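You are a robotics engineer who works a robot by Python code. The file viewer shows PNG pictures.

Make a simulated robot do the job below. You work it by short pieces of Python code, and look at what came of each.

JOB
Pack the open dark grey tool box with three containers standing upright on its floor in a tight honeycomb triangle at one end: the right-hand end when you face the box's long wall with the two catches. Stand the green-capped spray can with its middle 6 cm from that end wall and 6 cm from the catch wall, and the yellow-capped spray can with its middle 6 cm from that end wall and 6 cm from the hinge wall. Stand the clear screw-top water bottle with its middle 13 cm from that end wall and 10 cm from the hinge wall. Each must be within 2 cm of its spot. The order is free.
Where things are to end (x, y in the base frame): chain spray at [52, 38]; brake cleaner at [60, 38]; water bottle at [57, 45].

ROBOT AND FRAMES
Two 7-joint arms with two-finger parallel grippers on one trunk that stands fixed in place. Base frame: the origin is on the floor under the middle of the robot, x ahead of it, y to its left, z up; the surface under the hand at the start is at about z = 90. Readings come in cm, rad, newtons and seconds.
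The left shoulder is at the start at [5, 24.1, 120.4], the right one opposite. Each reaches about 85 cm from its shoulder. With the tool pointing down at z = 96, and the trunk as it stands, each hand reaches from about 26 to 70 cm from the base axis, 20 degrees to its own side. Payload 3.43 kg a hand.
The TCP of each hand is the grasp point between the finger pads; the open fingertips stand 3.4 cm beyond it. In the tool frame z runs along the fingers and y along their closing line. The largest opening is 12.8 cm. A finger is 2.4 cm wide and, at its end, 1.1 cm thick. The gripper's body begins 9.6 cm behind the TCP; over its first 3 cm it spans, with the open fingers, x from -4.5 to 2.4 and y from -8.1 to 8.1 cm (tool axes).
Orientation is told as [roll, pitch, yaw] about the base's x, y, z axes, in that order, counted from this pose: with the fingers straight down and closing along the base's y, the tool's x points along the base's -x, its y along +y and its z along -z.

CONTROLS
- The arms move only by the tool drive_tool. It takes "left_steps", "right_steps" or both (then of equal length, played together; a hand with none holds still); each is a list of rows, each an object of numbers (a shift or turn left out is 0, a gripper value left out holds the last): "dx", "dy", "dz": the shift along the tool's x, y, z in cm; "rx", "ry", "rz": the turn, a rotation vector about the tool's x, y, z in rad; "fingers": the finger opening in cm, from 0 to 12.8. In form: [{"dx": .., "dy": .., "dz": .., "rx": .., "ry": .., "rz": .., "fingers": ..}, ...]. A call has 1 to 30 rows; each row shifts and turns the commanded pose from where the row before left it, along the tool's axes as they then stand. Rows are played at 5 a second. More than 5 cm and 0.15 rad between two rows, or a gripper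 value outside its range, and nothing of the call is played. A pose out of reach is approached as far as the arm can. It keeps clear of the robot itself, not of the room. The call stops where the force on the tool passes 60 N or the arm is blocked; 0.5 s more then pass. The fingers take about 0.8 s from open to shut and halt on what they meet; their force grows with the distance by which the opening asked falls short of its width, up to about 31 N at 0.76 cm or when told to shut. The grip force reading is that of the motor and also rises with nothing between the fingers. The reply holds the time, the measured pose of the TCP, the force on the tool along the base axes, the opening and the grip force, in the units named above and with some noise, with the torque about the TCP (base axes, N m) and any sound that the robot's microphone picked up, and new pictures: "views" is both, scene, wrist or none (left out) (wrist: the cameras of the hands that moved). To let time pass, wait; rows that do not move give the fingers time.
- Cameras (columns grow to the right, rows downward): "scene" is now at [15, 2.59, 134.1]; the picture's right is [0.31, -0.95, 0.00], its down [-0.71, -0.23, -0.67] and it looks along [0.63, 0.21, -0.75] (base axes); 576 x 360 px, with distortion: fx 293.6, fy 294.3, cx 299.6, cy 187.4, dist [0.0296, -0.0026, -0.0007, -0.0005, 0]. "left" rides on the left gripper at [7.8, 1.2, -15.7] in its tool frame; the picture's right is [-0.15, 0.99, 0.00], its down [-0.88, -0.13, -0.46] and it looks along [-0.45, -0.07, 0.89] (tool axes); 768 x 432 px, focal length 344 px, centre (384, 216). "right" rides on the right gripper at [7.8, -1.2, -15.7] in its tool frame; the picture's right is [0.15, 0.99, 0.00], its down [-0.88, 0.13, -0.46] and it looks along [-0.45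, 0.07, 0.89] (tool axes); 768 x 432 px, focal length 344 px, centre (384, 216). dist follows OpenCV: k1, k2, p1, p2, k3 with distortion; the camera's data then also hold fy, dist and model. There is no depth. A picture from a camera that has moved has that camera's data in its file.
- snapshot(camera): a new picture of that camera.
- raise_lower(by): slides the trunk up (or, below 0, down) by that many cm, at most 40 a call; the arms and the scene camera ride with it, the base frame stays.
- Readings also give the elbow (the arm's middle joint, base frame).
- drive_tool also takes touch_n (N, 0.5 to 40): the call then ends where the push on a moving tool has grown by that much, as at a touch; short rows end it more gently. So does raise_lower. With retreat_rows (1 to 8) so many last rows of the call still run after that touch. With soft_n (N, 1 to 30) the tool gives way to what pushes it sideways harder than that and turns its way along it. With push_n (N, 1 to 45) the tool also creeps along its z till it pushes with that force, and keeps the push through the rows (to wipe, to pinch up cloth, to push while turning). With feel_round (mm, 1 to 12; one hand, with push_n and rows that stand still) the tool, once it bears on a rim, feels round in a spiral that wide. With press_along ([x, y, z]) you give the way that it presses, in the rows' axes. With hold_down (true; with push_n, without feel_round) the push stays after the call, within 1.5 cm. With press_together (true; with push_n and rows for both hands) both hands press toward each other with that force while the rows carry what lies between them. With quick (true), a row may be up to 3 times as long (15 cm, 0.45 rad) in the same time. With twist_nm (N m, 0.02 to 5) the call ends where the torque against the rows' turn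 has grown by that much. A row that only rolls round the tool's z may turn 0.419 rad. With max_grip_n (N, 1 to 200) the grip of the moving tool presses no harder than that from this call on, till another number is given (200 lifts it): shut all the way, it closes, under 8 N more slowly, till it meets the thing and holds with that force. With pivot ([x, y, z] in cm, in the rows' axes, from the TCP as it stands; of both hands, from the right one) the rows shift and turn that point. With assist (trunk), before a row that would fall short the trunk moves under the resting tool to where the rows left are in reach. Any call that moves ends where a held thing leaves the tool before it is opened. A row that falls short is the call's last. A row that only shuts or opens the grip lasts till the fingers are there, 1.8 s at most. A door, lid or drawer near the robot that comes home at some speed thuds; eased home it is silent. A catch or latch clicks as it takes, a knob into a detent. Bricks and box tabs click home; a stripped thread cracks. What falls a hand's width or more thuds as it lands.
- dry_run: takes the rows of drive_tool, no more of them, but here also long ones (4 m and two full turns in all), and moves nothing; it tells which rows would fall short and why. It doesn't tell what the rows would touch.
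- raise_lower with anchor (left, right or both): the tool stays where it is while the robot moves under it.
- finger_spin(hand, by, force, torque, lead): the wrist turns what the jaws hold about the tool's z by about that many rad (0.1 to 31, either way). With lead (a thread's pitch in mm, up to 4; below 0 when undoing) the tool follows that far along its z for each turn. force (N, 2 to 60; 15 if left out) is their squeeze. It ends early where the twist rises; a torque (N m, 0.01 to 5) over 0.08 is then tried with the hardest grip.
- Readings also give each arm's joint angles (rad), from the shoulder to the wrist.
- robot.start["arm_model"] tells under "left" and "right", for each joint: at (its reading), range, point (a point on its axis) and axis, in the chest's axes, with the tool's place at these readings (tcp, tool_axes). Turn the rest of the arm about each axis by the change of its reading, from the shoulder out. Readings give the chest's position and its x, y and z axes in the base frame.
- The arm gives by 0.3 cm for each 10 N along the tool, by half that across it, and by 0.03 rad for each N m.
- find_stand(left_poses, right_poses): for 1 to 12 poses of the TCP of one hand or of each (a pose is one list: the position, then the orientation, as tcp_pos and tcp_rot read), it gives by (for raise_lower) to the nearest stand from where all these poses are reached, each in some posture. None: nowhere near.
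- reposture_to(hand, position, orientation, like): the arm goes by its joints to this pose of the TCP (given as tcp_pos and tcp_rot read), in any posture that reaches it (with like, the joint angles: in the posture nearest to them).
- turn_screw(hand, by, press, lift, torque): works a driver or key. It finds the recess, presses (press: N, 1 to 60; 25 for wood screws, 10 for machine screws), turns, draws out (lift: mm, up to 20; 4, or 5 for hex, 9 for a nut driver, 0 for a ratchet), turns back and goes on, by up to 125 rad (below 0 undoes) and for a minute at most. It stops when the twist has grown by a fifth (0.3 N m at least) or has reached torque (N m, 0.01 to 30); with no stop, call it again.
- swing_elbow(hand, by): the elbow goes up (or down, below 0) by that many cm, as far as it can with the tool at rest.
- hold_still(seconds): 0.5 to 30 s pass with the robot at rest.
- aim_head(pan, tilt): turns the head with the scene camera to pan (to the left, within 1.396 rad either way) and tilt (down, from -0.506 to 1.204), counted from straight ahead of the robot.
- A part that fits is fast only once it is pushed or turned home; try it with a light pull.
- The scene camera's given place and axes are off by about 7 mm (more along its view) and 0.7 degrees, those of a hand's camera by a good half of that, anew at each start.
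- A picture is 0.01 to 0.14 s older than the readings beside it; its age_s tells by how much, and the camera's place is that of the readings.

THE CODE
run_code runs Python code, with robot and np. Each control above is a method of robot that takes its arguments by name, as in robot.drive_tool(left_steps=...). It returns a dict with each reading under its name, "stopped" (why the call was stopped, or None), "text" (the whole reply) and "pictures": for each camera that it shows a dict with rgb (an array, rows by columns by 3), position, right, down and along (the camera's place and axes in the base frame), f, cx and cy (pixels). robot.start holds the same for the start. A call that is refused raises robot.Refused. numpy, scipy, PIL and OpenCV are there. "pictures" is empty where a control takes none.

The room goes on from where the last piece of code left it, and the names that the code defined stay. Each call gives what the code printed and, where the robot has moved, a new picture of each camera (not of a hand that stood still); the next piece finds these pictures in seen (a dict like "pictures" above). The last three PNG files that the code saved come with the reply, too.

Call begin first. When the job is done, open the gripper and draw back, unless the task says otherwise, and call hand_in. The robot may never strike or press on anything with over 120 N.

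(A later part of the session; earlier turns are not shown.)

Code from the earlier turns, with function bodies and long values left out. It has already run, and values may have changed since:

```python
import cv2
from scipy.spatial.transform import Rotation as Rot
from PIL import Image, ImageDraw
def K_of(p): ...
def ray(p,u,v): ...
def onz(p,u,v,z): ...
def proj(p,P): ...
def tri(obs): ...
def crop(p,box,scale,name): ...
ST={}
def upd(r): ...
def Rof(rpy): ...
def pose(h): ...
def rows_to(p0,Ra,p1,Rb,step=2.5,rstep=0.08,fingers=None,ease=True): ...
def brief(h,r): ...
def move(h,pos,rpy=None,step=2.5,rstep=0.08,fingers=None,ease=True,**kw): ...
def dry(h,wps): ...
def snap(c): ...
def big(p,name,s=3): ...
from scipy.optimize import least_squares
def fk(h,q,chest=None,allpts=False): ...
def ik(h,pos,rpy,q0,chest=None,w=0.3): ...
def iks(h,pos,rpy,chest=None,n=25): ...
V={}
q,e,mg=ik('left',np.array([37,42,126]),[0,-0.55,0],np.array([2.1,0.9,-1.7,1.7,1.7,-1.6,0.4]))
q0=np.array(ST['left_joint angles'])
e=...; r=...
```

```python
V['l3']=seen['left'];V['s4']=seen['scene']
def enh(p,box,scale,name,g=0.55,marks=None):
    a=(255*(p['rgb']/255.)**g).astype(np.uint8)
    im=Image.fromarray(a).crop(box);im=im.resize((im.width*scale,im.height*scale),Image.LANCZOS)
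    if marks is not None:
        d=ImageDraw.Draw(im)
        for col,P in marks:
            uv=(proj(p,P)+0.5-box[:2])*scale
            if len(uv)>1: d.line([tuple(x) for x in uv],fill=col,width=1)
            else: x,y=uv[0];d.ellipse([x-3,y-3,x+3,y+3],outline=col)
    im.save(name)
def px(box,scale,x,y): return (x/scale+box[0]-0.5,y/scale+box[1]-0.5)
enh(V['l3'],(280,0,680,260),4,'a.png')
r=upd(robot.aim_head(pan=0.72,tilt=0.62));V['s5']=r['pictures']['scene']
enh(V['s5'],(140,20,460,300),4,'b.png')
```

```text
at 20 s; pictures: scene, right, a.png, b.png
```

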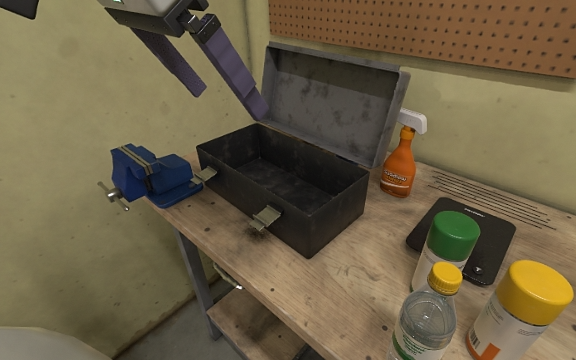

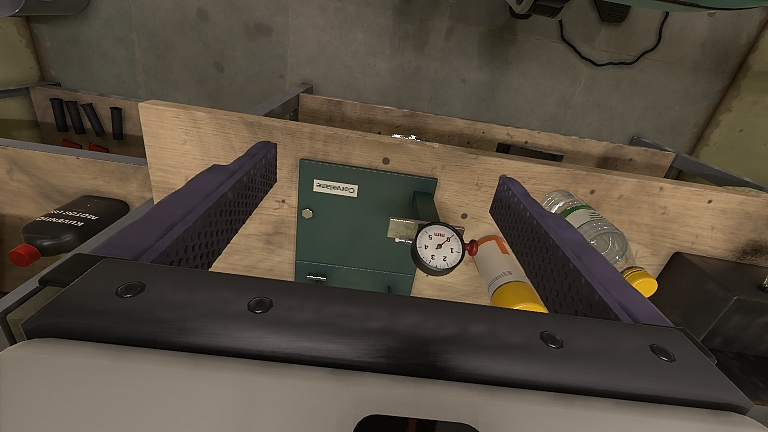

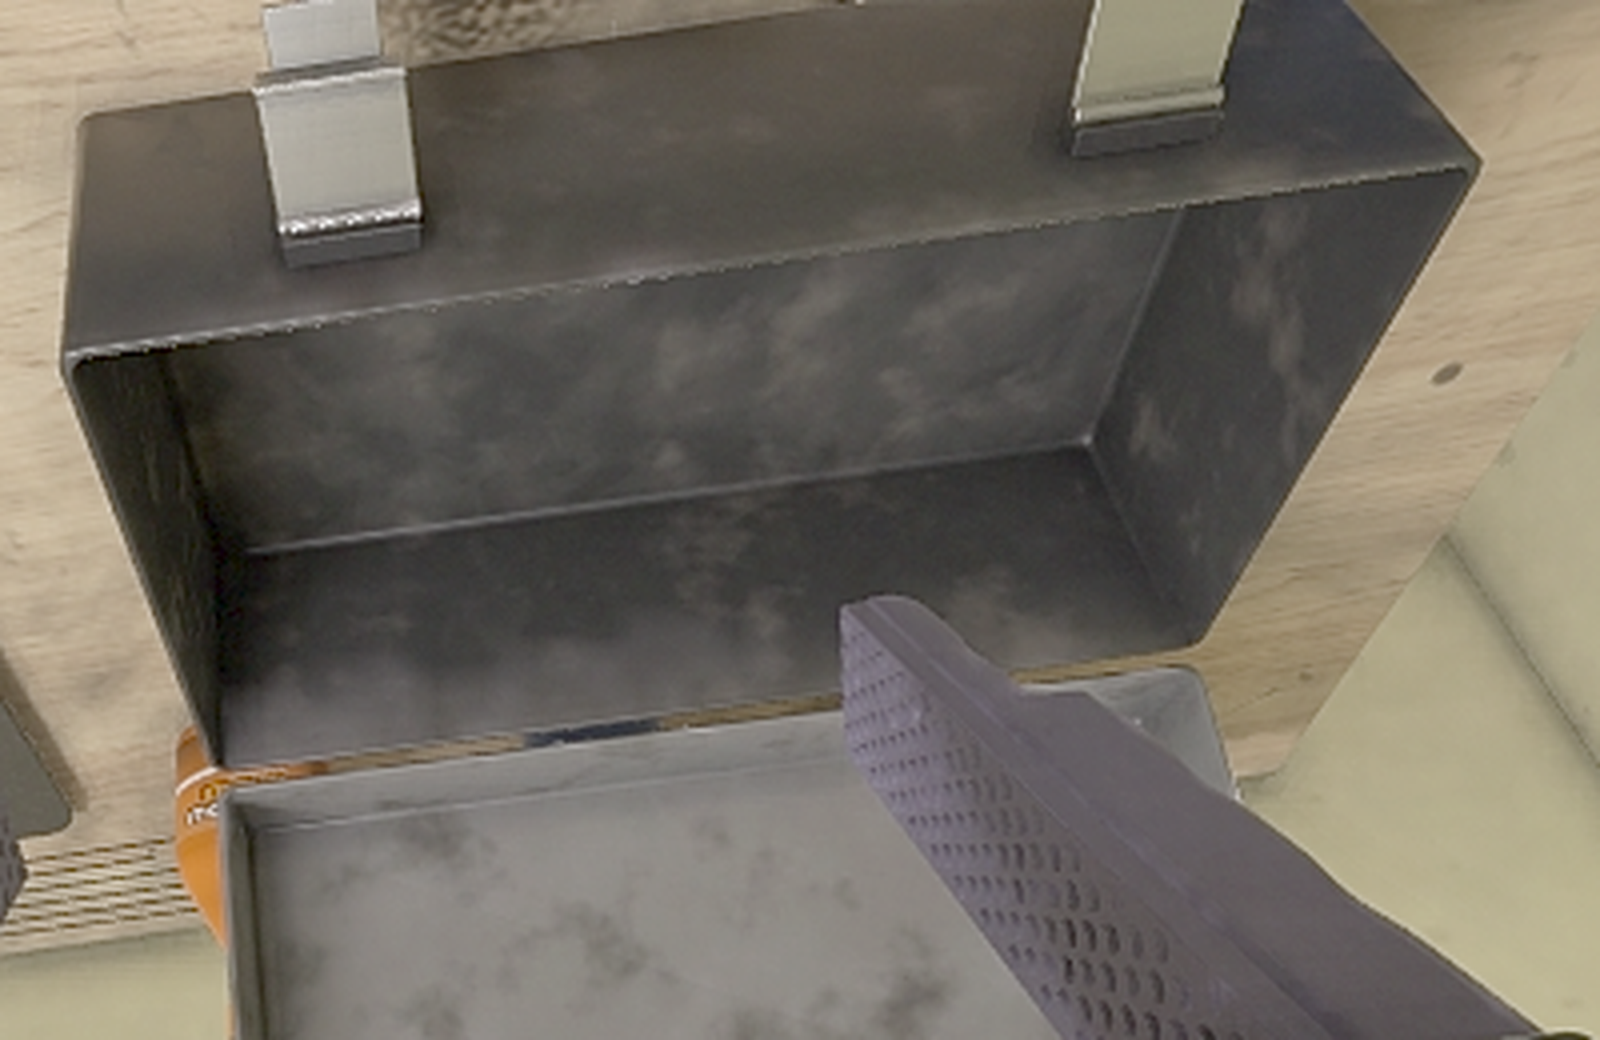

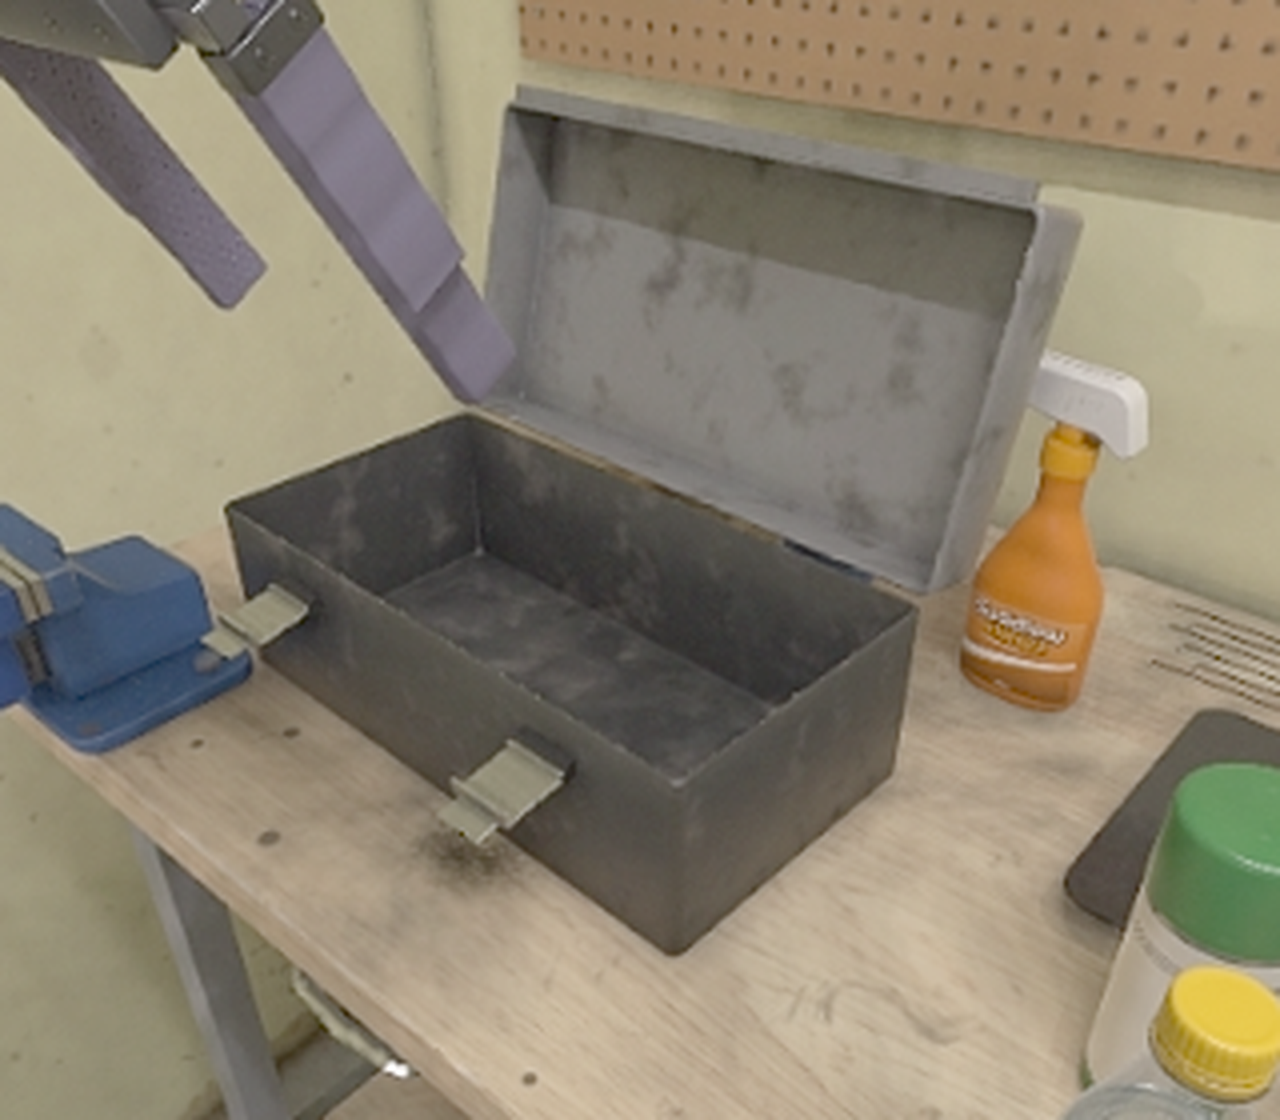

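```python
A=lambda x,y:(V['l3'],)+px((280,0),4,x,y)
B=lambda x,y:(V['s5'],)+px((140,20),4,x,y)
S3=lambda x,y:(V['s3'],)+px((0,0),3,x,y)
R2=lambda x,y:(V['r2'],)+px((0,0),2,x,y)
for n,o in dict(FR=[A(63,357),B(680,788)],FL=[A(1482,160),B(224,508)],BR=[A(218,770),B(918,606)],BL=[A(1202,645),B(468,414)],FRb=[A(80,115),B(678,956)],BLfloor=[A(1088,441),B(480,552)],lidBR=[A(222,792),B(928,594)]).items():
    print(n,*tri(o))
print('lid top R',onz(V['s5'],*B(1036,205)[1:],123))
print('yellow',*tri([R2(714,407),S3(1216,548),(V['l3'],52,191),(V['r1'],349,260)]))
print('green',*tri([R2(900,492),S3(1018,460),(V['l3'],157,196),(V['r1'],440,288)]))
print('bottle',*tri([R2(942,248),S3(997,583),(V['l3'],18,152),(V['r1'],455,196)]))
```

```text
FR [ 46.84  32.47 102.05] [array([0.1, 0.7]), array([-0.2,  0.3])]
FL [ 46.88  70.5  103.4 ] [array([-1. ,  3.4]), array([-0.9,  0.9])]
BR [ 67.28  31.85 102.39] [array([0.2, 2.1]), array([-0.7,  1.4])]
BL [ 68.29  71.44 102.3 ] [array([-0.1,  3.6]), array([-0.8,  1.7])]
FRb [46.77 32.37 90.28] [array([0.2, 1.8]), array([-0.6,  0.7])]
BLfloor [67.12 70.13 91.46] [array([-0.3,  2.9]), array([-0.8,  1.2])]
lidBR [ 68.2   31.78 102.82] [array([0.2, 2. ]), array([-0.6,  1.3])]
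lid top R [ 74.86  32.55 123.  ]
yellow [ 50.99   0.25 107.74] [array([-1.1,  4.9]), array([-5.1,  1.8]), array([-6. , -2.2]), array([-3. ,  2.5])]
green [ 54.46  11.08 107.53] [array([0.5, 2.8]), array([-3.6,  3.9]), array([-6.2, -4.1]), array([-1.6, 10. ])]
bottle [ 40.83   8.72 111.72] [array([-1.1,  7.5]), array([-4.2,  2.3]), array([-13.1,  -5.9]), array([-1.8,  6.8])]
at 20 s; pictures: none, as the robot has not moved
```

```python
dry('left',[([52,42,122],[0,-0.3,0]),([52,26,123],[0,-0.3,0]),([48,10,124],[0,-0.3,0]),([49,1,122],[0,-0.3,0]),([50,0,102],[0,-0.3,0]),([50,0,118],[0,-0.3,0]),([61,38,118],[0,-0.3,0]),([61,38,102],[0,-0.3,0])])
def keep(name,r,c='left'):
    p=r['pictures'][c];p['tcp']=np.array(r[c+'_tcp_pos']) if c!='scene' else None;V[name]=p;return p
r=move('left',[52,42,122],[0,-0.3,0]);r=robot.snapshot(camera='left');V['l4']=r['pictures']['left'];big(V['l4'],'a.png',2)
r=move('left',[52,26,123],[0,-0.3,0]);V['l5']=snap('left');big(V['l5'],'b.png',2)
```

```text
every row is in reach
left t 23.0 pos [51.95, 41.77, 121.72] rot [0.001, -0.298, -0.005] F [0.0, 0.1, 0.1] T [-0.03, 0.01, 0.01] gap 12.78 grip 0.0 elbow [21.71, 49.95, 127.12] stop None
   > left joints allow a turn about the tool's z of: [3.316, -2.618]
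left t 25.3 pos [52.16, 26.06, 123.09] rot [0.001, -0.305, 0.007] F [-0.6, 0.8, 0.1] T [-0.03, -0.02, 0.01] gap 12.78 grip 0.0 elbow [26.17, 45.0, 131.6] stop None
   > left joints allow a turn about the tool's z of: [3.665, -2.094]
at 25 s; pictures: scene, left, a.png, b.png
```

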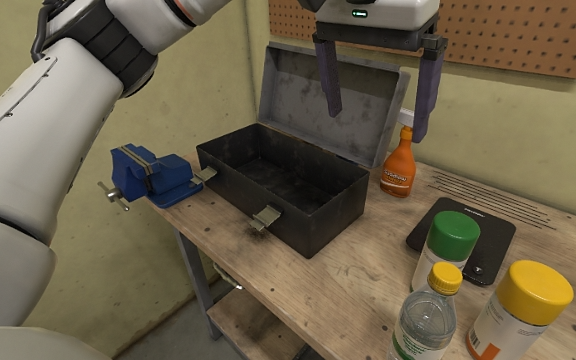

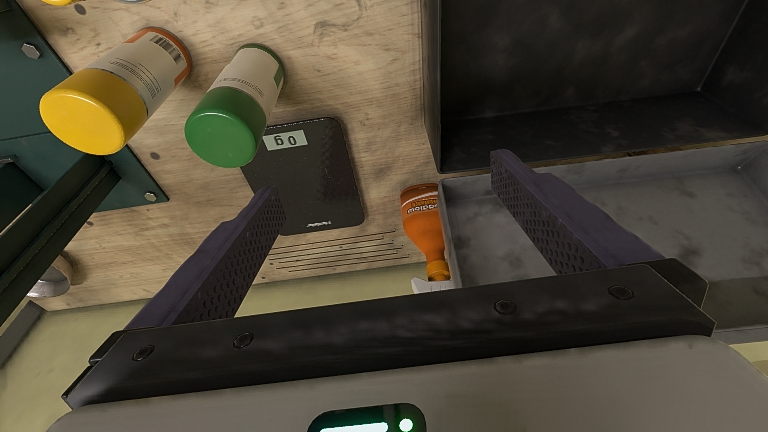

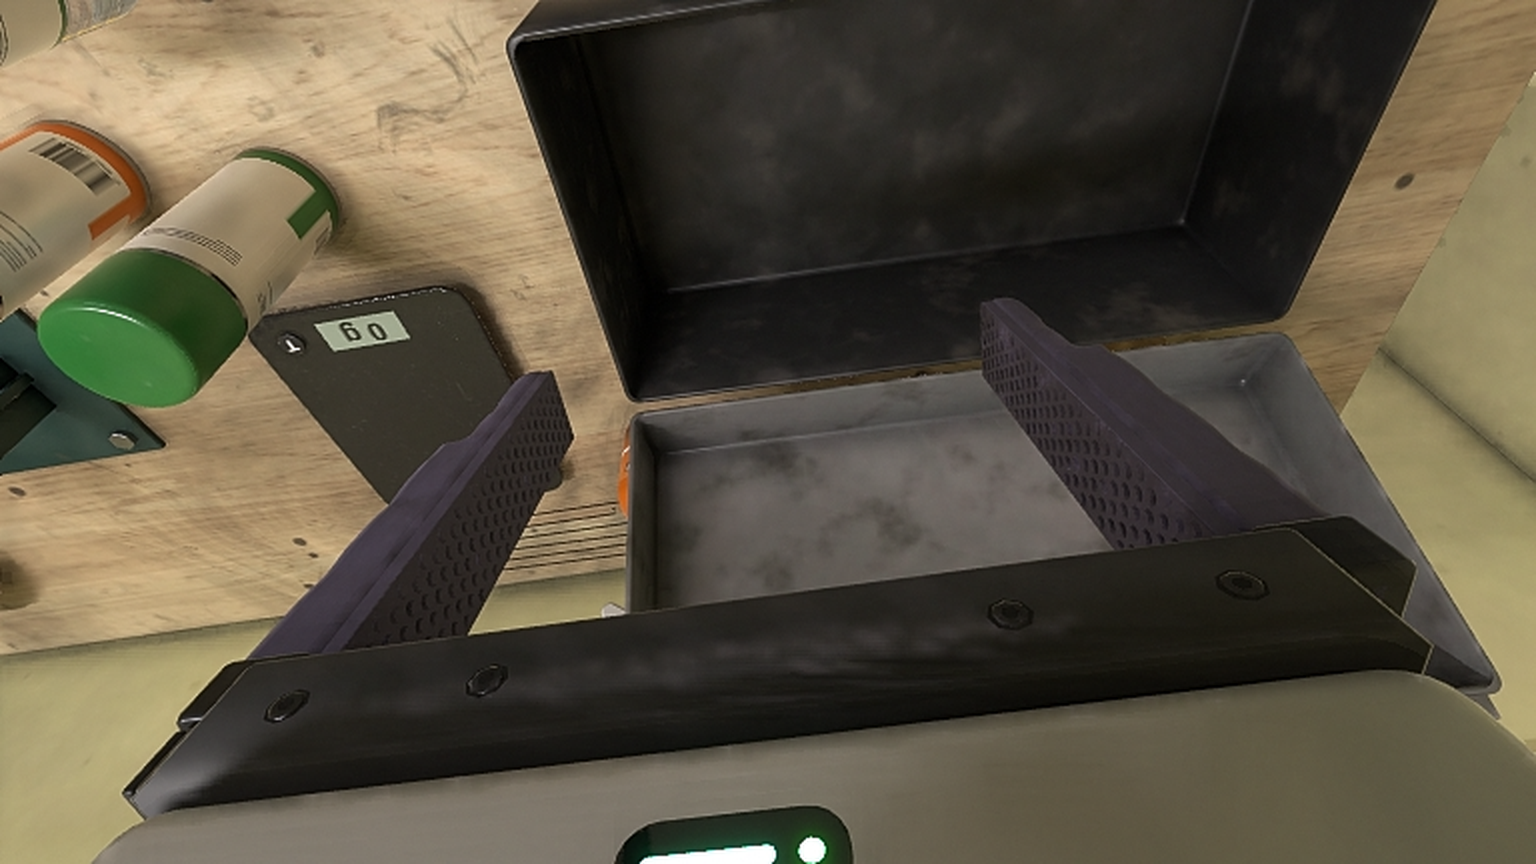

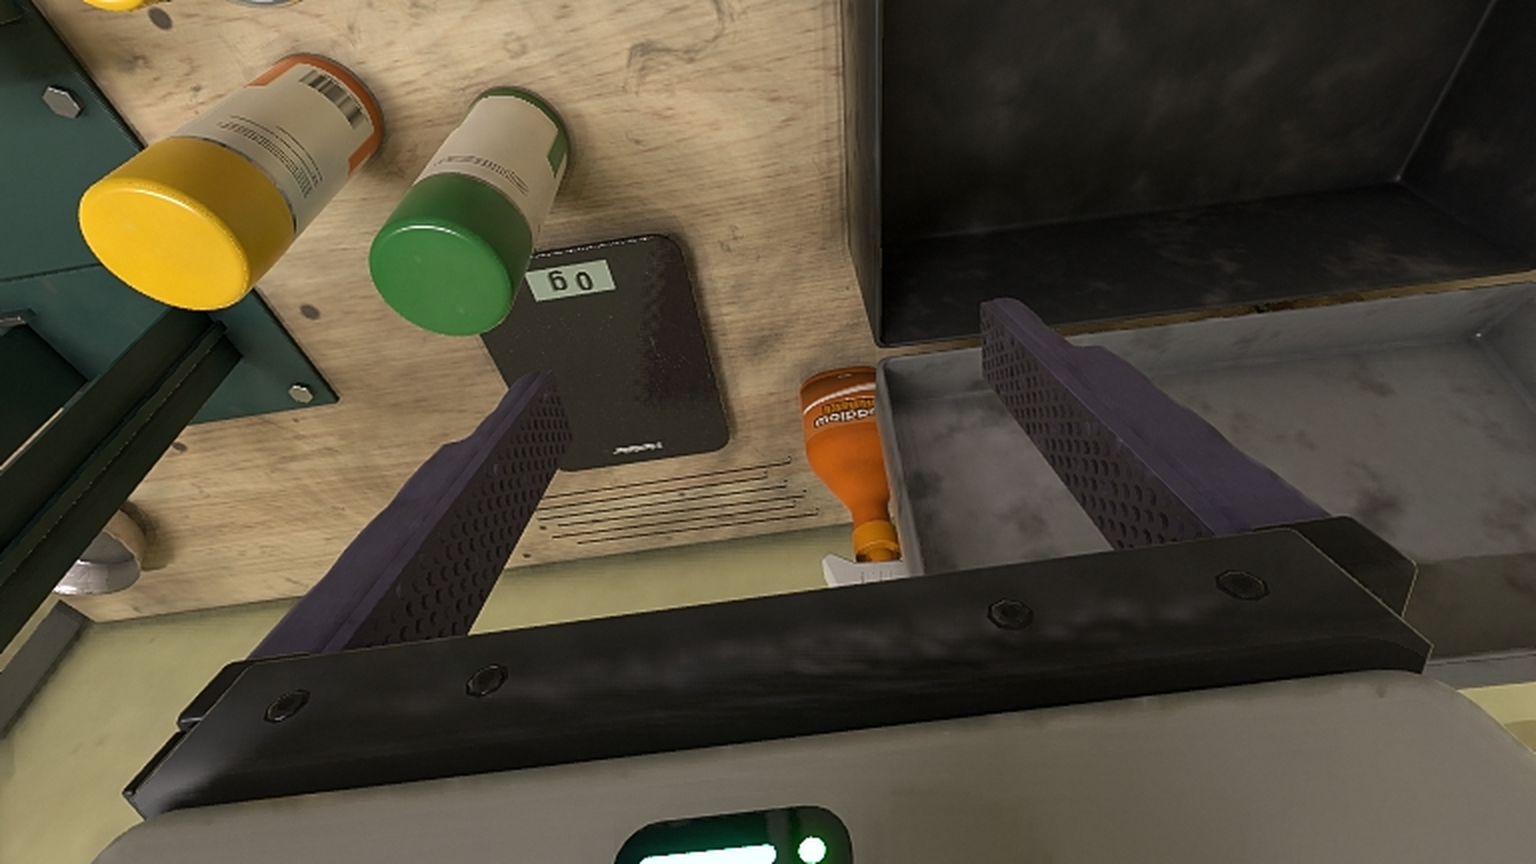

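```python
r=move('left',[45,24,123],[0,-0.25,0.5]);V['l6']=snap('left')
r=move('left',[45,18,123],[0,-0.2,-0.5]);V['l7']=snap('left')
r=move('left',[45,10,123],[0,-0.2,0]);V['l8']=snap('left')
r=move('left',[46,2,122],[0,-0.3,0]);V['l9']=snap('left')
Image.fromarray(np.vstack([np.hstack([V['l6']['rgb'],V['l7']['rgb']]),np.hstack([V['l8']['rgb'],V['l9']['rgb']])])).save('a.png')
```

```text
left t 27.7 pos [44.85, 24.12, 122.83] rot [0.001, -0.242, 0.495] F [0.8, 0.3, 0.6] T [0.0, 0.0, 0.0] gap 12.78 grip 0.1 elbow [23.43, 44.73, 136.75] stop None
   > left joints allow a turn about the tool's z of: [4.363, -1.571]
left t 31.6 pos [44.94, 17.98, 123.03] rot [0.006, -0.206, -0.498] F [0.2, 0.2, 0.4] T [-0.04, -0.04, 0.0] gap 12.78 grip 0.1 elbow [25.93, 43.97, 134.84] stop None
   > left joints allow a turn about the tool's z of: [3.491, -2.793]
left t 33.9 pos [45.16, 10.03, 123.19] rot [0.003, -0.192, -0.004] F [0.7, 0.3, 0.5] T [-0.02, 0.0, 0.0] gap 12.78 grip 0.1 elbow [28.85, 36.64, 138.61] stop None
   > left joints allow a turn about the tool's z of: [4.189, -1.92]
left t 35.3 pos [45.96, 1.88, 121.83] rot [-0.004, -0.298, -0.001] F [0.2, 0.1, -0.3] T [0.02, -0.03, -0.03] gap 12.78 grip 0.1 elbow [30.48, 30.52, 139.91] stop None
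   > left joints allow a turn about the tool's z of: [4.363, -1.745]
at 35 s; pictures: scene, left, a.png
```

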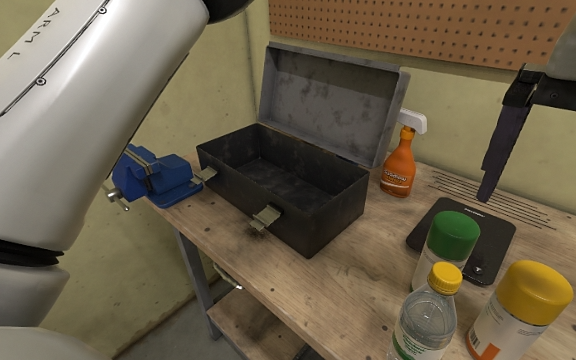

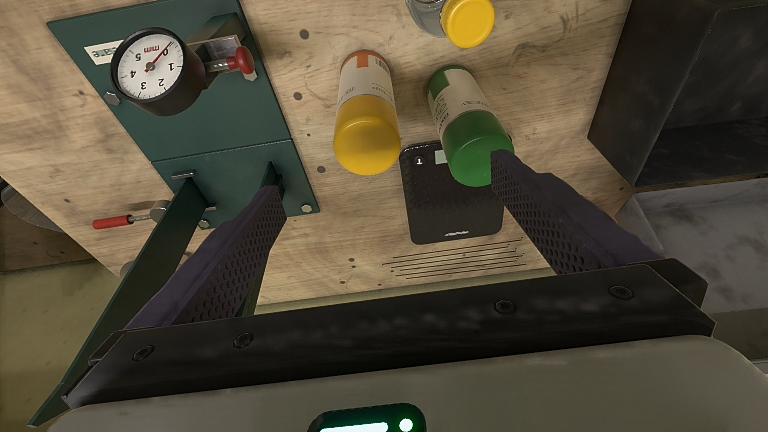

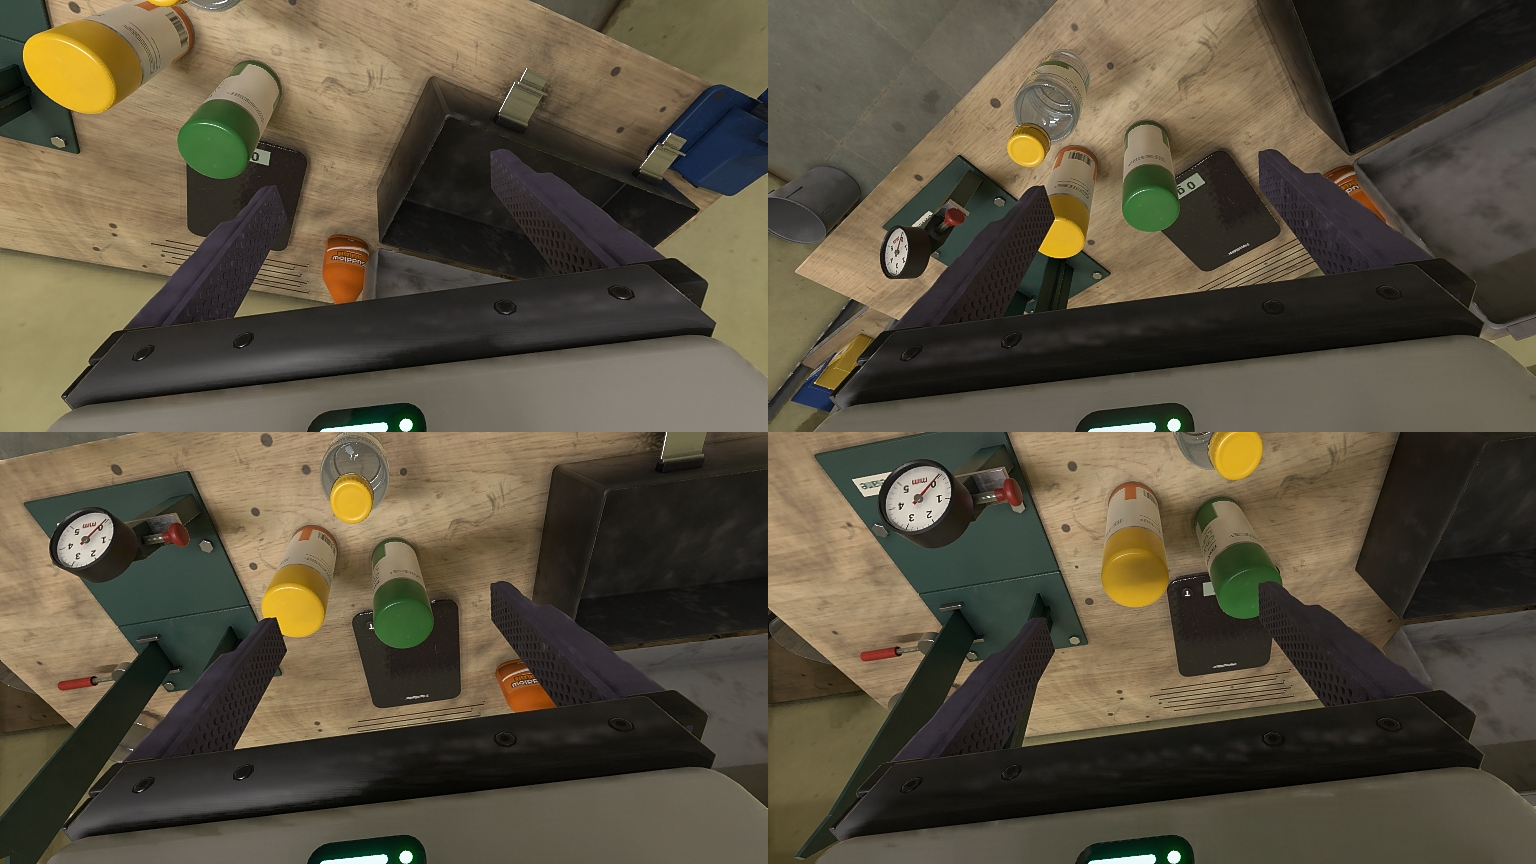

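```python
def cam_of(n): return {'l':'left','r':'right','s':'scene'}[n[0]]
def corr(p,x):
    M=np.stack([p['right'],p['down'],p['along']],1)
    U,_,Vt=np.linalg.svd(M);M=U@Vt
    M2=M@Rot.from_rotvec(x[3:6]).as_matrix()
    q=dict(p);q['position']=p['position']+M@x[:3];q['right'],q['down'],q['along']=M2.T
    return q
X0,X1,Y0,Y1,RES=32,95,-25,75,0.1
gx,gy=np.meshgrid(np.arange(X0,X1,RES),np.arange(Y0,Y1,RES),indexing='ij')
def ortho(p,z=90):
    P=np.stack([gx.ravel(),gy.ravel(),np.full(gx.size,z)],1)
    d=P-p['position'];zc=d@p['along']
    x=d@p['right']/zc;y=d@p['down']/zc
    K,k=K_of(p);r2=x*x+y*y;f=1+k[0]*r2+k[1]*r2*r2
    u=K[0,0]*(x*f+2*k[2]*x*y+k[3]*(r2+2*x*x))+K[0,2];v=K[1,1]*(y*f+k[2]*(r2+2*y*y)+2*k[3]*x*y)+K[1,2]
    u[(zc<1)|(r2>3)]=-10
    u=u.reshape(gx.shape).astype(np.float32);v=v.reshape(gx.shape).astype(np.float32)
    im=cv2.remap(p['rgb'],u,v,cv2.INTER_LINEAR)
    return im,u,v
def woodmask(im):
    hsv=cv2.cvtColor(cv2.GaussianBlur(im,(0,0),3),cv2.COLOR_RGB2HSV)
    m=((hsv[...,0]>=10)&(hsv[...,0]<=21)&(hsv[...,1]>60)&(hsv[...,1]<135)&(hsv[...,2]>75)).astype(np.uint8)
    m=cv2.morphologyEx(m,cv2.MORPH_CLOSE,np.ones((15,15),np.uint8))
    return cv2.erode(m,np.ones((39,39),np.uint8))
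names=['l2','l3','l4','l5','l6','l7','l8','l9','r1','r2','s3','s5']
O={n:ortho(V[n]) for n in names}
def hp(im):
    g=cv2.cvtColor(im,cv2.COLOR_RGB2GRAY).astype(np.float32)
    return cv2.GaussianBlur(g,(0,0),1.2)-cv2.GaussianBlur(g,(0,0),7)
G={n:hp(O[n][0]) for n in names};MK={n:woodmask(O[n][0]) for n in names}
matches=[]
for i,a in enumerate(names):
    pts=cv2.goodFeaturesToTrack(G[a],120,0.05,18,mask=MK[a],blockSize=11)
    if pts is None: continue
    for b in names[i+1:]:
        for (x,y) in pts[:,0].astype(int):
            w,s=17,24
            if min(x,y)<w+s or y>=gx.shape[0]-w-s or x>=gx.shape[1]-w-s or not MK[b][y,x]: continue
            c=cv2.matchTemplate(G[b][y-w-s:y+w+s+1,x-w-s:x+w+s+1],G[a][y-w:y+w+1,x-w:x+w+1],cv2.TM_CCOEFF_NORMED)
            _,mx,_,(cx_,cy_)=cv2.minMaxLoc(c)
            if mx<0.72 or min(cx_,cy_)==0 or max(cx_,cy_)==2*s: continue
            xb,yb=x+cx_-s,y+cy_-s
            matches.append((a,b,O[a][1][y,x],O[a][2][y,x],O[b][1][yb,xb],O[b][2][yb,xb]))
from collections import Counter
print(len(matches),Counter((m[0],m[1]) for m in matches))
def rays(p,uv):
    K,d=K_of(p);xy=cv2.undistortPoints(np.array(uv,float).reshape(-1,1,2),K,d)[:,0]
    return xy[:,:1]*p['right']+xy[:,1:]*p['down']+p['along']
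def onzs(p,uv,z):
    r=rays(p,uv);return p['position']+r*((z-p['position'][2])/r[:,2:])
groups={}
for m in matches: groups.setdefault(m[:2],[]).append(m[2:])
groups={k:np.array(v) for k,v in groups.items()}
idx={'left':0,'right':6,'scene':12}
def res(x,prior=True):
    C={n:corr(V[n],x[idx[cam_of(n)]:idx[cam_of(n)]+6]+np.r_[x[19+6*i:19+6*i+6]]) for i,n in enumerate(names)}
    out=[]
    for (a,b),g in groups.items():
        out.append(((onzs(C[a],g[:,:2],x[18])-onzs(C[b],g[:,2:],x[18]))[:,:2]).ravel()/0.1)
    if prior:
        out.append(x[:18]/np.r_[[.3]*3,[.006]*3,[.3]*3,[.006]*3,[.5]*3,[.01]*3])
        out.append(x[19:]/np.tile([.04,.04,.04,.001,.001,.001],len(names)))
    return np.concatenate(out)
x=np.zeros(19+6*len(names));x[18]=90
print(np.median(np.abs(res(x,False)))*0.1)
sol=least_squares(res,x,loss='soft_l1',x_scale='jac')
print(np.median(np.abs(res(sol.x,False)))*0.1)
with np.printoptions(precision=4): print(sol.x[:18].reshape(3,6),sol.x[18])
CAL={c:sol.x[i:i+6] for c,i in idx.items()};ZT=sol.x[18]
```

```text
688 Counter({('l5', 'l7'): 29, ('l5', 'l8'): 28, ('l5', 'l9'): 28, ('l5', 'l6'): 22, ('l5', 's3'): 20, ('l7', 'l8'): 20, ('l7', 'l9'): 19, ('l3', 'l8'): 18, ('l6', 's3'): 18, ('l3', 'l6'): 17, ('l3', 'l7'): 17, ('l4', 'l6'): 17, ('l5', 's5'): 16, ('l6', 'l8'): 16, ('l6', 's5'): 16, ('l7', 's3'): 16, ('l8', 's3'): 16, ('l8', 'l9'): 15, ('l3', 's3'): 14, ('l4', 'l8'): 14, ('l4', 'l9'): 14, ('l3', 'l4'): 13, ('l3', 's5'): 13, ('l4', 'l7'): 13, ('l4', 's3'): 13, ('l6', 'l9'): 13, ('l7', 's5'): 13, ('r2', 's3'): 13, ('s3', 's5'): 13, ('l3', 'l5'): 12, ('l4', 'l5'): 12, ('l6', 'l7'): 12, ('l9', 's3'): 11, ('r1', 'r2'): 11, ('r1', 's3'): 11, ('l4', 's5'): 10, ('l8', 's5'): 10, ('l3', 'l9'): 8, ('l8', 'r2'): 8, ('l9', 'r2'): 8, ('l5', 'r2'): 7, ('l7', 'r2'):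 6, ('l8', 'r1'): 6, ('l9', 'r1'): 6, ('l4', 'r2'): 5, ('l5', 'r1'): 5, ('l6', 'r2'): 5, ('l7', 'r1'): 5, ('l3', 'r2'): 4, ('l9', 's5'): 4, ('r2', 's5'): 4, ('l2', 's3'): 3, ('l6', 'r1'): 3, ('r1', 's5'): 3, ('l2', 'l6'): 2, ('l2', 'r1'): 2, ('l2', 'r2'): 2, ('l2', 's5'): 2, ('l4', 'r1'): 2, ('l2', 'l5'): 1, ('l2', 'l7'): 1, ('l2', 'l8'): 1, ('l2', 'l9'): 1, ('l3', 'r1'): 1})
0.39799075543028195
0.031015564570857634
[[-0.0849  0.4235 -0.5114  0.0095 -0.0011  0.0137]
 [-0.2847  0.5945  0.1979  0.0027  0.0006 -0.0082]
 [-0.0017 -0.0484  0.991  -0.0087 -0.0075  0.0026]] 90.17824064797857
at 35 s; pictures: none, as the robot has not moved
```

```python
C={n:corr(V[n],CAL[cam_of(n)]+(sol.x[19+6*names.index(n):25+6*names.index(n)] if n in names else 0)) for n in V}
A=lambda x,y:(C['l3'],)+px((280,0),4,x,y)
B=lambda x,y:(C['s5'],)+px((140,20),4,x,y)
S3=lambda x,y:(C['s3'],)+px((0,0),3,x,y)
R2=lambda x,y:(C['r2'],)+px((0,0),2,x,y)
L4=lambda x,y:(C['l4'],)+px((0,0),2,x,y)
L5=lambda x,y:(C['l5'],)+px((0,0),2,x,y)
for n,o in dict(FR=[A(61,355),B(680,790),L4(505,37)],FL=[A(1484,159),B(222,508)],BR=[A(217,771),B(919,606),L4(630,404),L5(877,348)],BL=[A(1202,646),B(468,413),L4(1289,316)],FRb=[A(79,114),B(678,958),R2(1175,307)],BLfloor=[A(1088,441),B(480,552),L4(1186,222),L5(1398,181)],lidBR=[A(222,792),B(928,594),L4(630,415),L5(878,361)],lidTL=[B(508,106),L4(1503,690)]).items():
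    print(n,*tri(o))
print('yellow',*tri([R2(714,407),S3(1216,548),L5(163,242),(C['l8'],293,179),(C['l9'],367,146)]))
print('green',*tri([R2(900,492),S3(1018,460),L5(439,279),L4(116,357),(C['l8'],403,192)]))
print('bottle',*tri([R2(942,248),S3(997,583),(C['l8'],351,69),(C['l9'],471,23),(C['l7'],258,149)]))
```

```text
FR [ 46.13  32.46 102.13] [array([-0.7, -0.7]), array([-0.2, -0.2]), array([0.5, 1. ])]
FL [ 47.58  72.16 102.18] [array([ 0.2, -0.8]), array([ 0.2, -0.2])]
BR [ 66.27  31.82 102.5 ] [array([-0.1,  0.6]), array([0.2, 0.1]), array([ 0.2, -0.8]), array([ 0.3, -0. ])]
BL [ 68.15  71.81 101.98] [array([ 0.4, -0.6]), array([-0.5, -0.2]), array([-1.9,  1.3])]
FRb [46.03 32.5  90.32] [array([-0.5,  0.7]), array([-0.8,  0.7]), array([-0.,  1.])]
BLfloor [67.52 71.12 90.51] [array([ 0.9, -0.3]), array([-0.1, -0.2]), array([-1.6,  0.5]), array([ 0. , -0.1])]
lidBR [ 66.86  31.76 103.03] [array([-0.7,  0.2]), array([-0.1,  0.1]), array([0.8, 0.1]), array([ 0.2, -0. ])]
lidTL [ 75.29  72.47 121.9 ] [array([ 0.3, -0.5]), array([-0. , -1.7])]
yellow [ 51.05   0.19 107.49] [array([ 0.4, -1.2]), array([-0.1,  0.2]), array([0.4, 2. ]), array([-0.1, -0.7]), array([0. , 0.6])]
green [ 54.66  10.96 107.54] [array([0.9, 0. ]), array([0.4, 0.1]), array([-0.4,  0.6]), array([ 0.6, -0.3]), array([-0.2, -0.2])]
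bottle [ 40.83   8.61 111.66] [array([1.3, 0.3]), array([-0.2,  0.7]), array([0.1, 0.8]), array([-0.8, -0.7]), array([-0.1,  1.2])]
at 35 s; pictures: none, as the robot has not moved
```

```python
def circ(c,r,z,n=48):
    t=np.linspace(0,2*np.pi,n);return np.stack([c[0]+r*np.cos(t),c[1]+r*np.sin(t),np.full(n,z)],1)
Yc,Gc,Bc=np.array([51.05,0.19]),np.array([54.66,10.96]),np.array([40.83,8.61])
mk=[('red',circ(c,3.3,z)) for c in (Yc,Gc) for z in (90.2,102.2,107.2)]+[('blue',circ(Bc,r_,z)) for r_,z in ((3.2,90.2),(3.2,104),(1.55,111.6),(1.55,109.8))]
enh(C['l5'],(20,0,320,190),5,'a.png',0.8,mk)
enh(C['s3'],(280,125,450,315),6,'b.png',0.8,mk)
enh(C['l3'],(0,0,240,220),5,'c.png',0.8,mk)
```

```text
at 35 s; pictures: a.png, b.png, c.png
```

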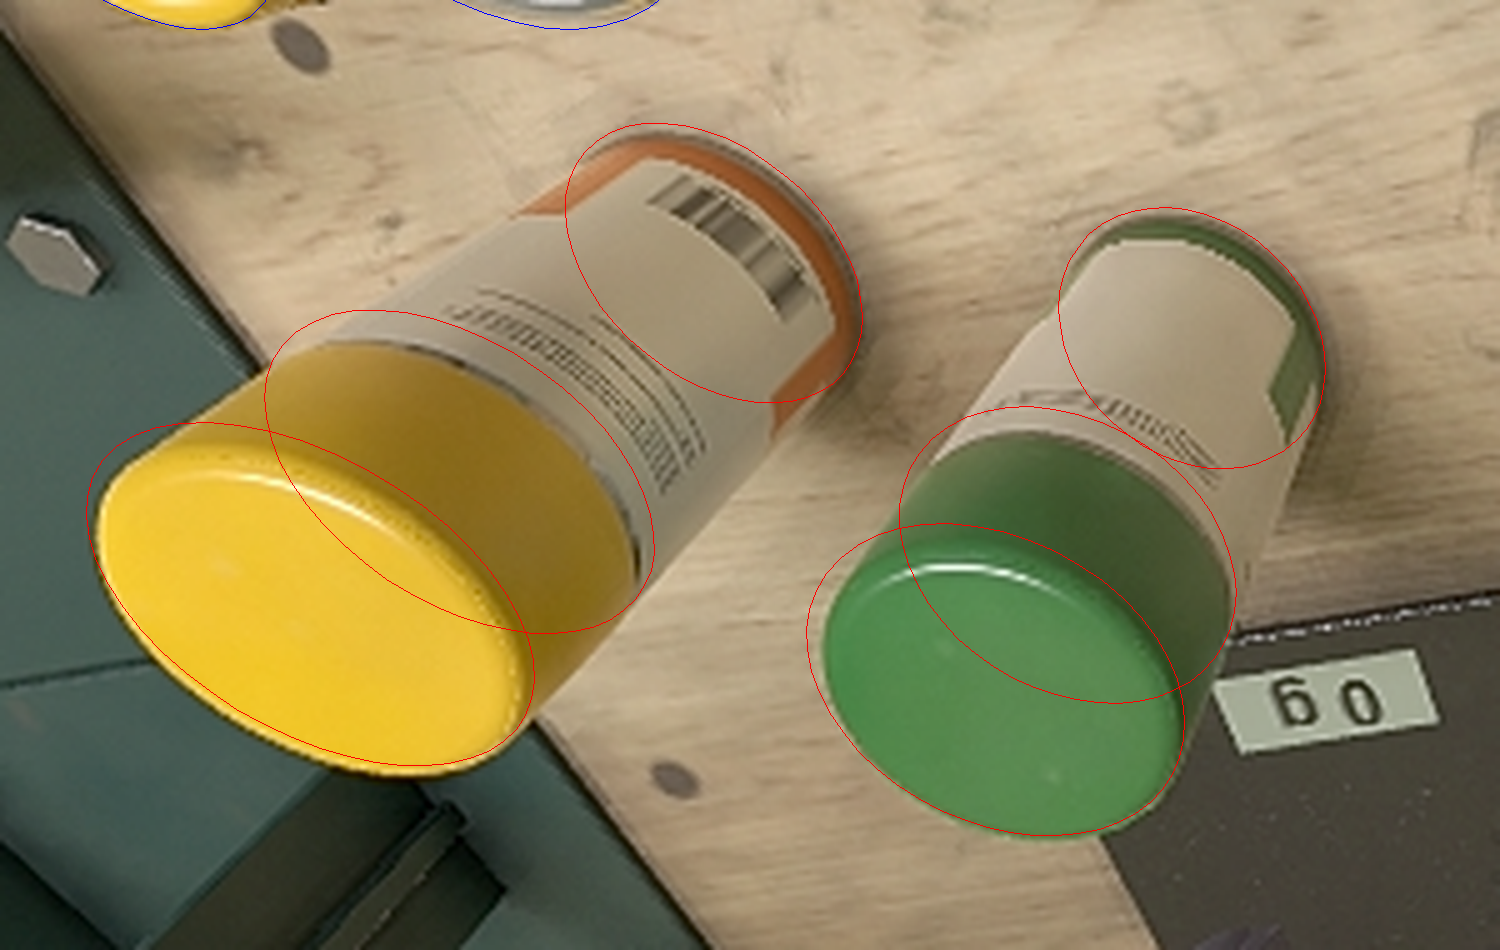

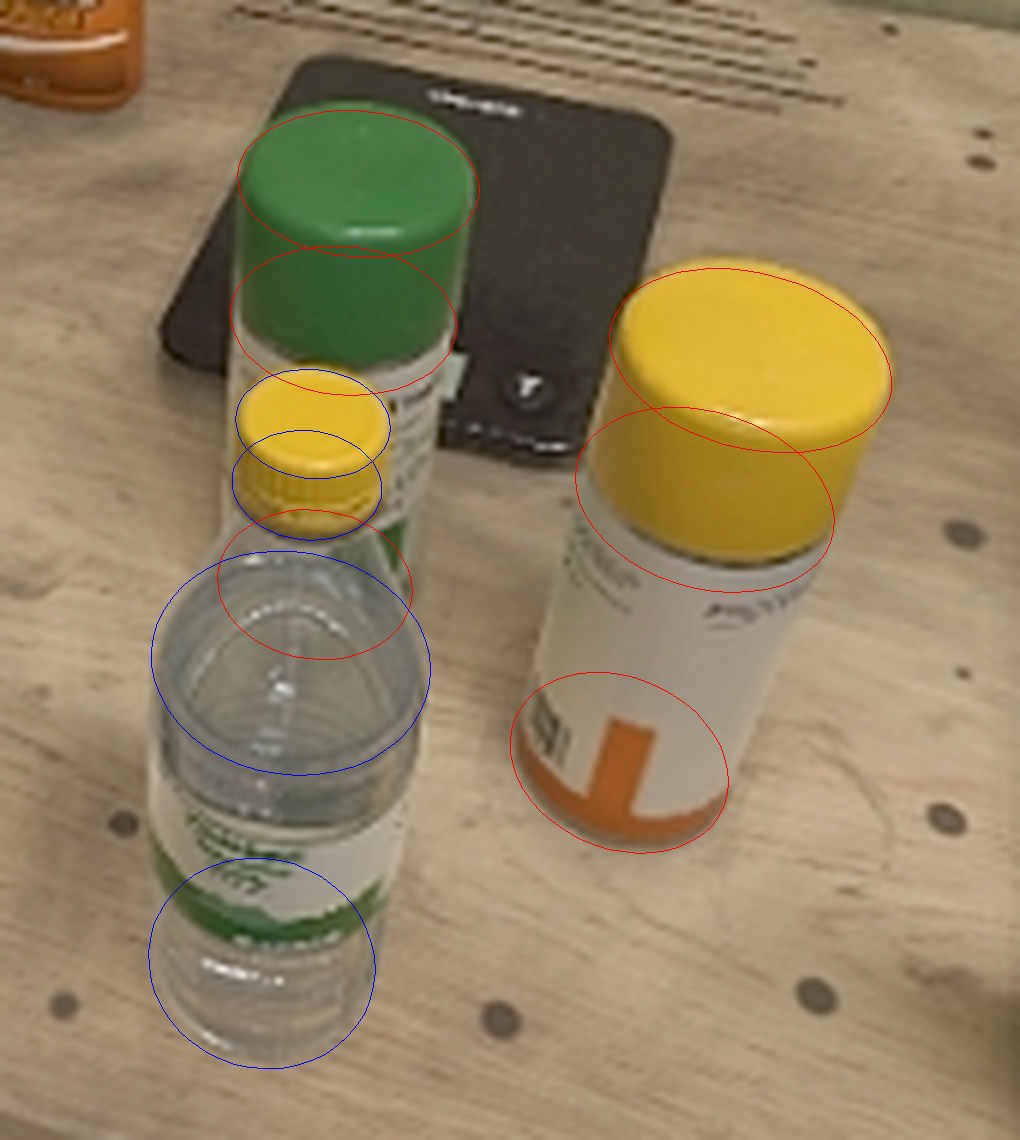

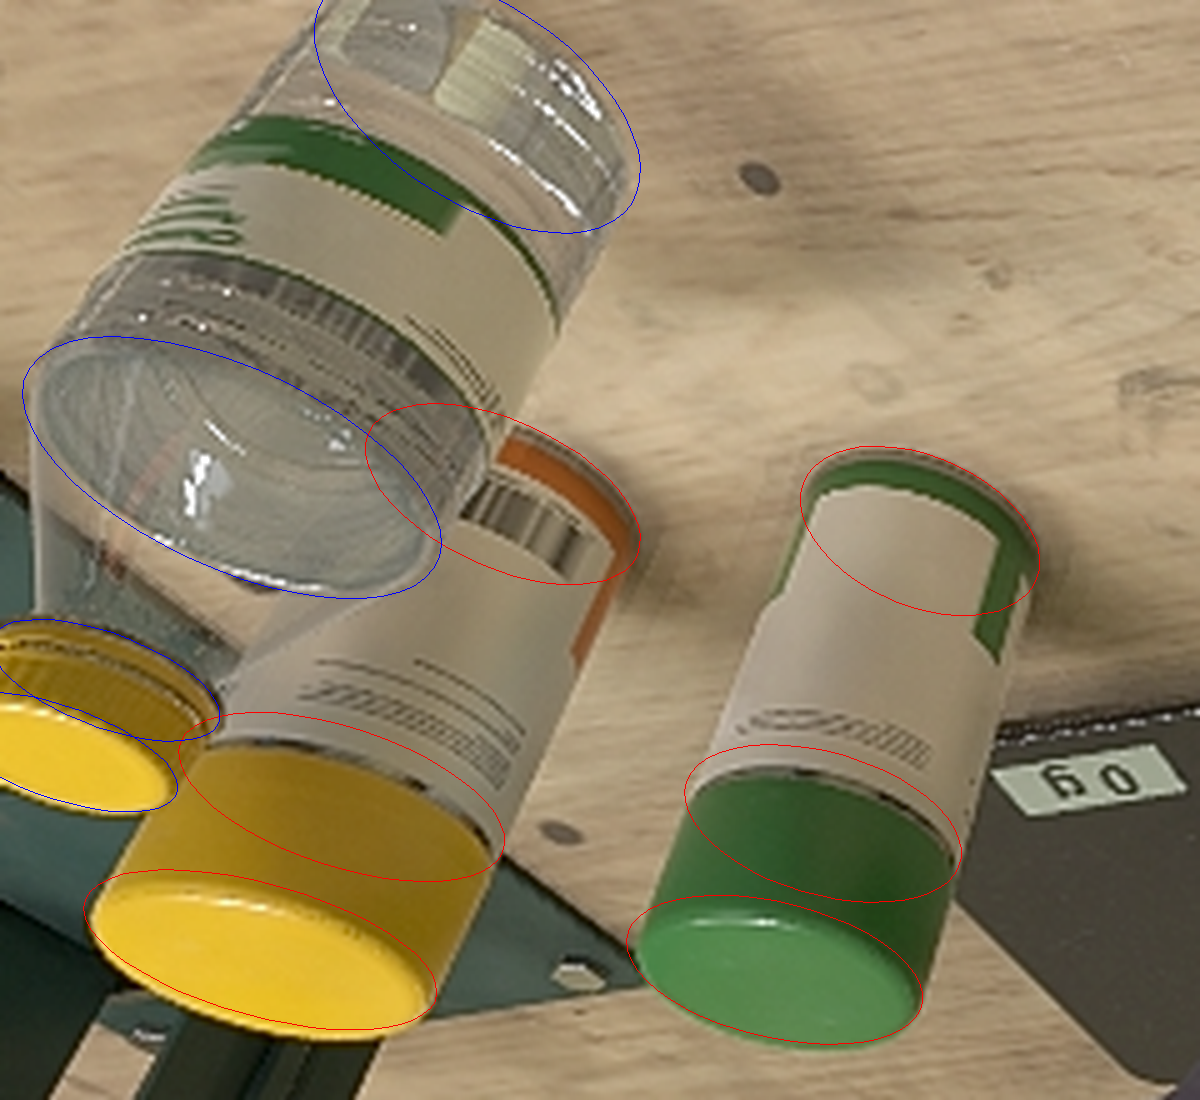

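```python
PT=[0,-0.2,0]
GT,YT,BT=np.array([52.35,38.3]),np.array([60.35,38.1]),np.array([56.7,45.2])
dry('left',[([*Gc,116],PT),([*Gc,102.5],PT),([*Gc,119],PT),([*GT,119],PT),([*GT,102.8],PT),([*GT,119],PT),([*Yc,119],PT),([*Yc,102.5],PT),([*Yc,119],PT),([*YT,119],PT),([*YT,102.8],PT),([*YT,119],PT)])
def fine(h,pos,rpy,n=2,tol=0.08,**kw):
    for i in range(n):
        p,R=pose(h)
        if np.linalg.norm(p-pos)<tol and np.linalg.norm(Rot.from_matrix(R.T@Rof(rpy)).as_rotvec())<0.005: break
        rows=rows_to(p,R,pos,Rof(rpy),2,0.08,None,False)+[{'dx':0.}]*2
        r=upd(robot.drive_tool(**{h+'_steps':rows},**kw))
    print('fine',ST[h+'_tcp_pos'],ST[h+'_tcp_rot'])
def cs(c): return corr(snap(c),CAL[c])
r=move('left',[*Gc,121],PT,fingers=9.2)
r=move('left',[*Gc,114],PT)
fine('left',[*Gc,114],PT)
r=upd(robot.aim_head(pan=0.3,tilt=0.62))
p=cs('left');mk=[('red',circ(Gc,3.2,107.5))]+[('cyan',np.array([[*Gc,z] for z in (102.5,108,114)]))]
enh(p,(0,0,768,432),2,'a.png',0.8,mk)
big(snap('scene'),'b.png')
```

```text
every row is in reach
left t 37.3 pos [54.49, 11.14, 121.26] rot [-0.002, -0.204, 0.0] F [-0.1, 0.2, -0.4] T [0.0, 0.01, 0.01] gap 9.2 grip 0.0 elbow [31.22, 33.86, 137.14] stop None
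   > left joints allow a turn about the tool's z of: [3.84, -2.094]
left t 38.6 pos [54.77, 10.9, 113.8] rot [0.0, -0.204, 0.002] F [0.6, -0.1, 0.2] T [-0.01, 0.0, 0.02] gap 9.2 grip 0.1 elbow [32.21, 34.8, 134.15] stop None
   > left joints allow a turn about the tool's z of: [4.014, -2.094]
fine [54.65, 10.86, 114.16] [0.0, -0.196, -0.005]
at 41 s; pictures: scene, left, a.png, b.png
```

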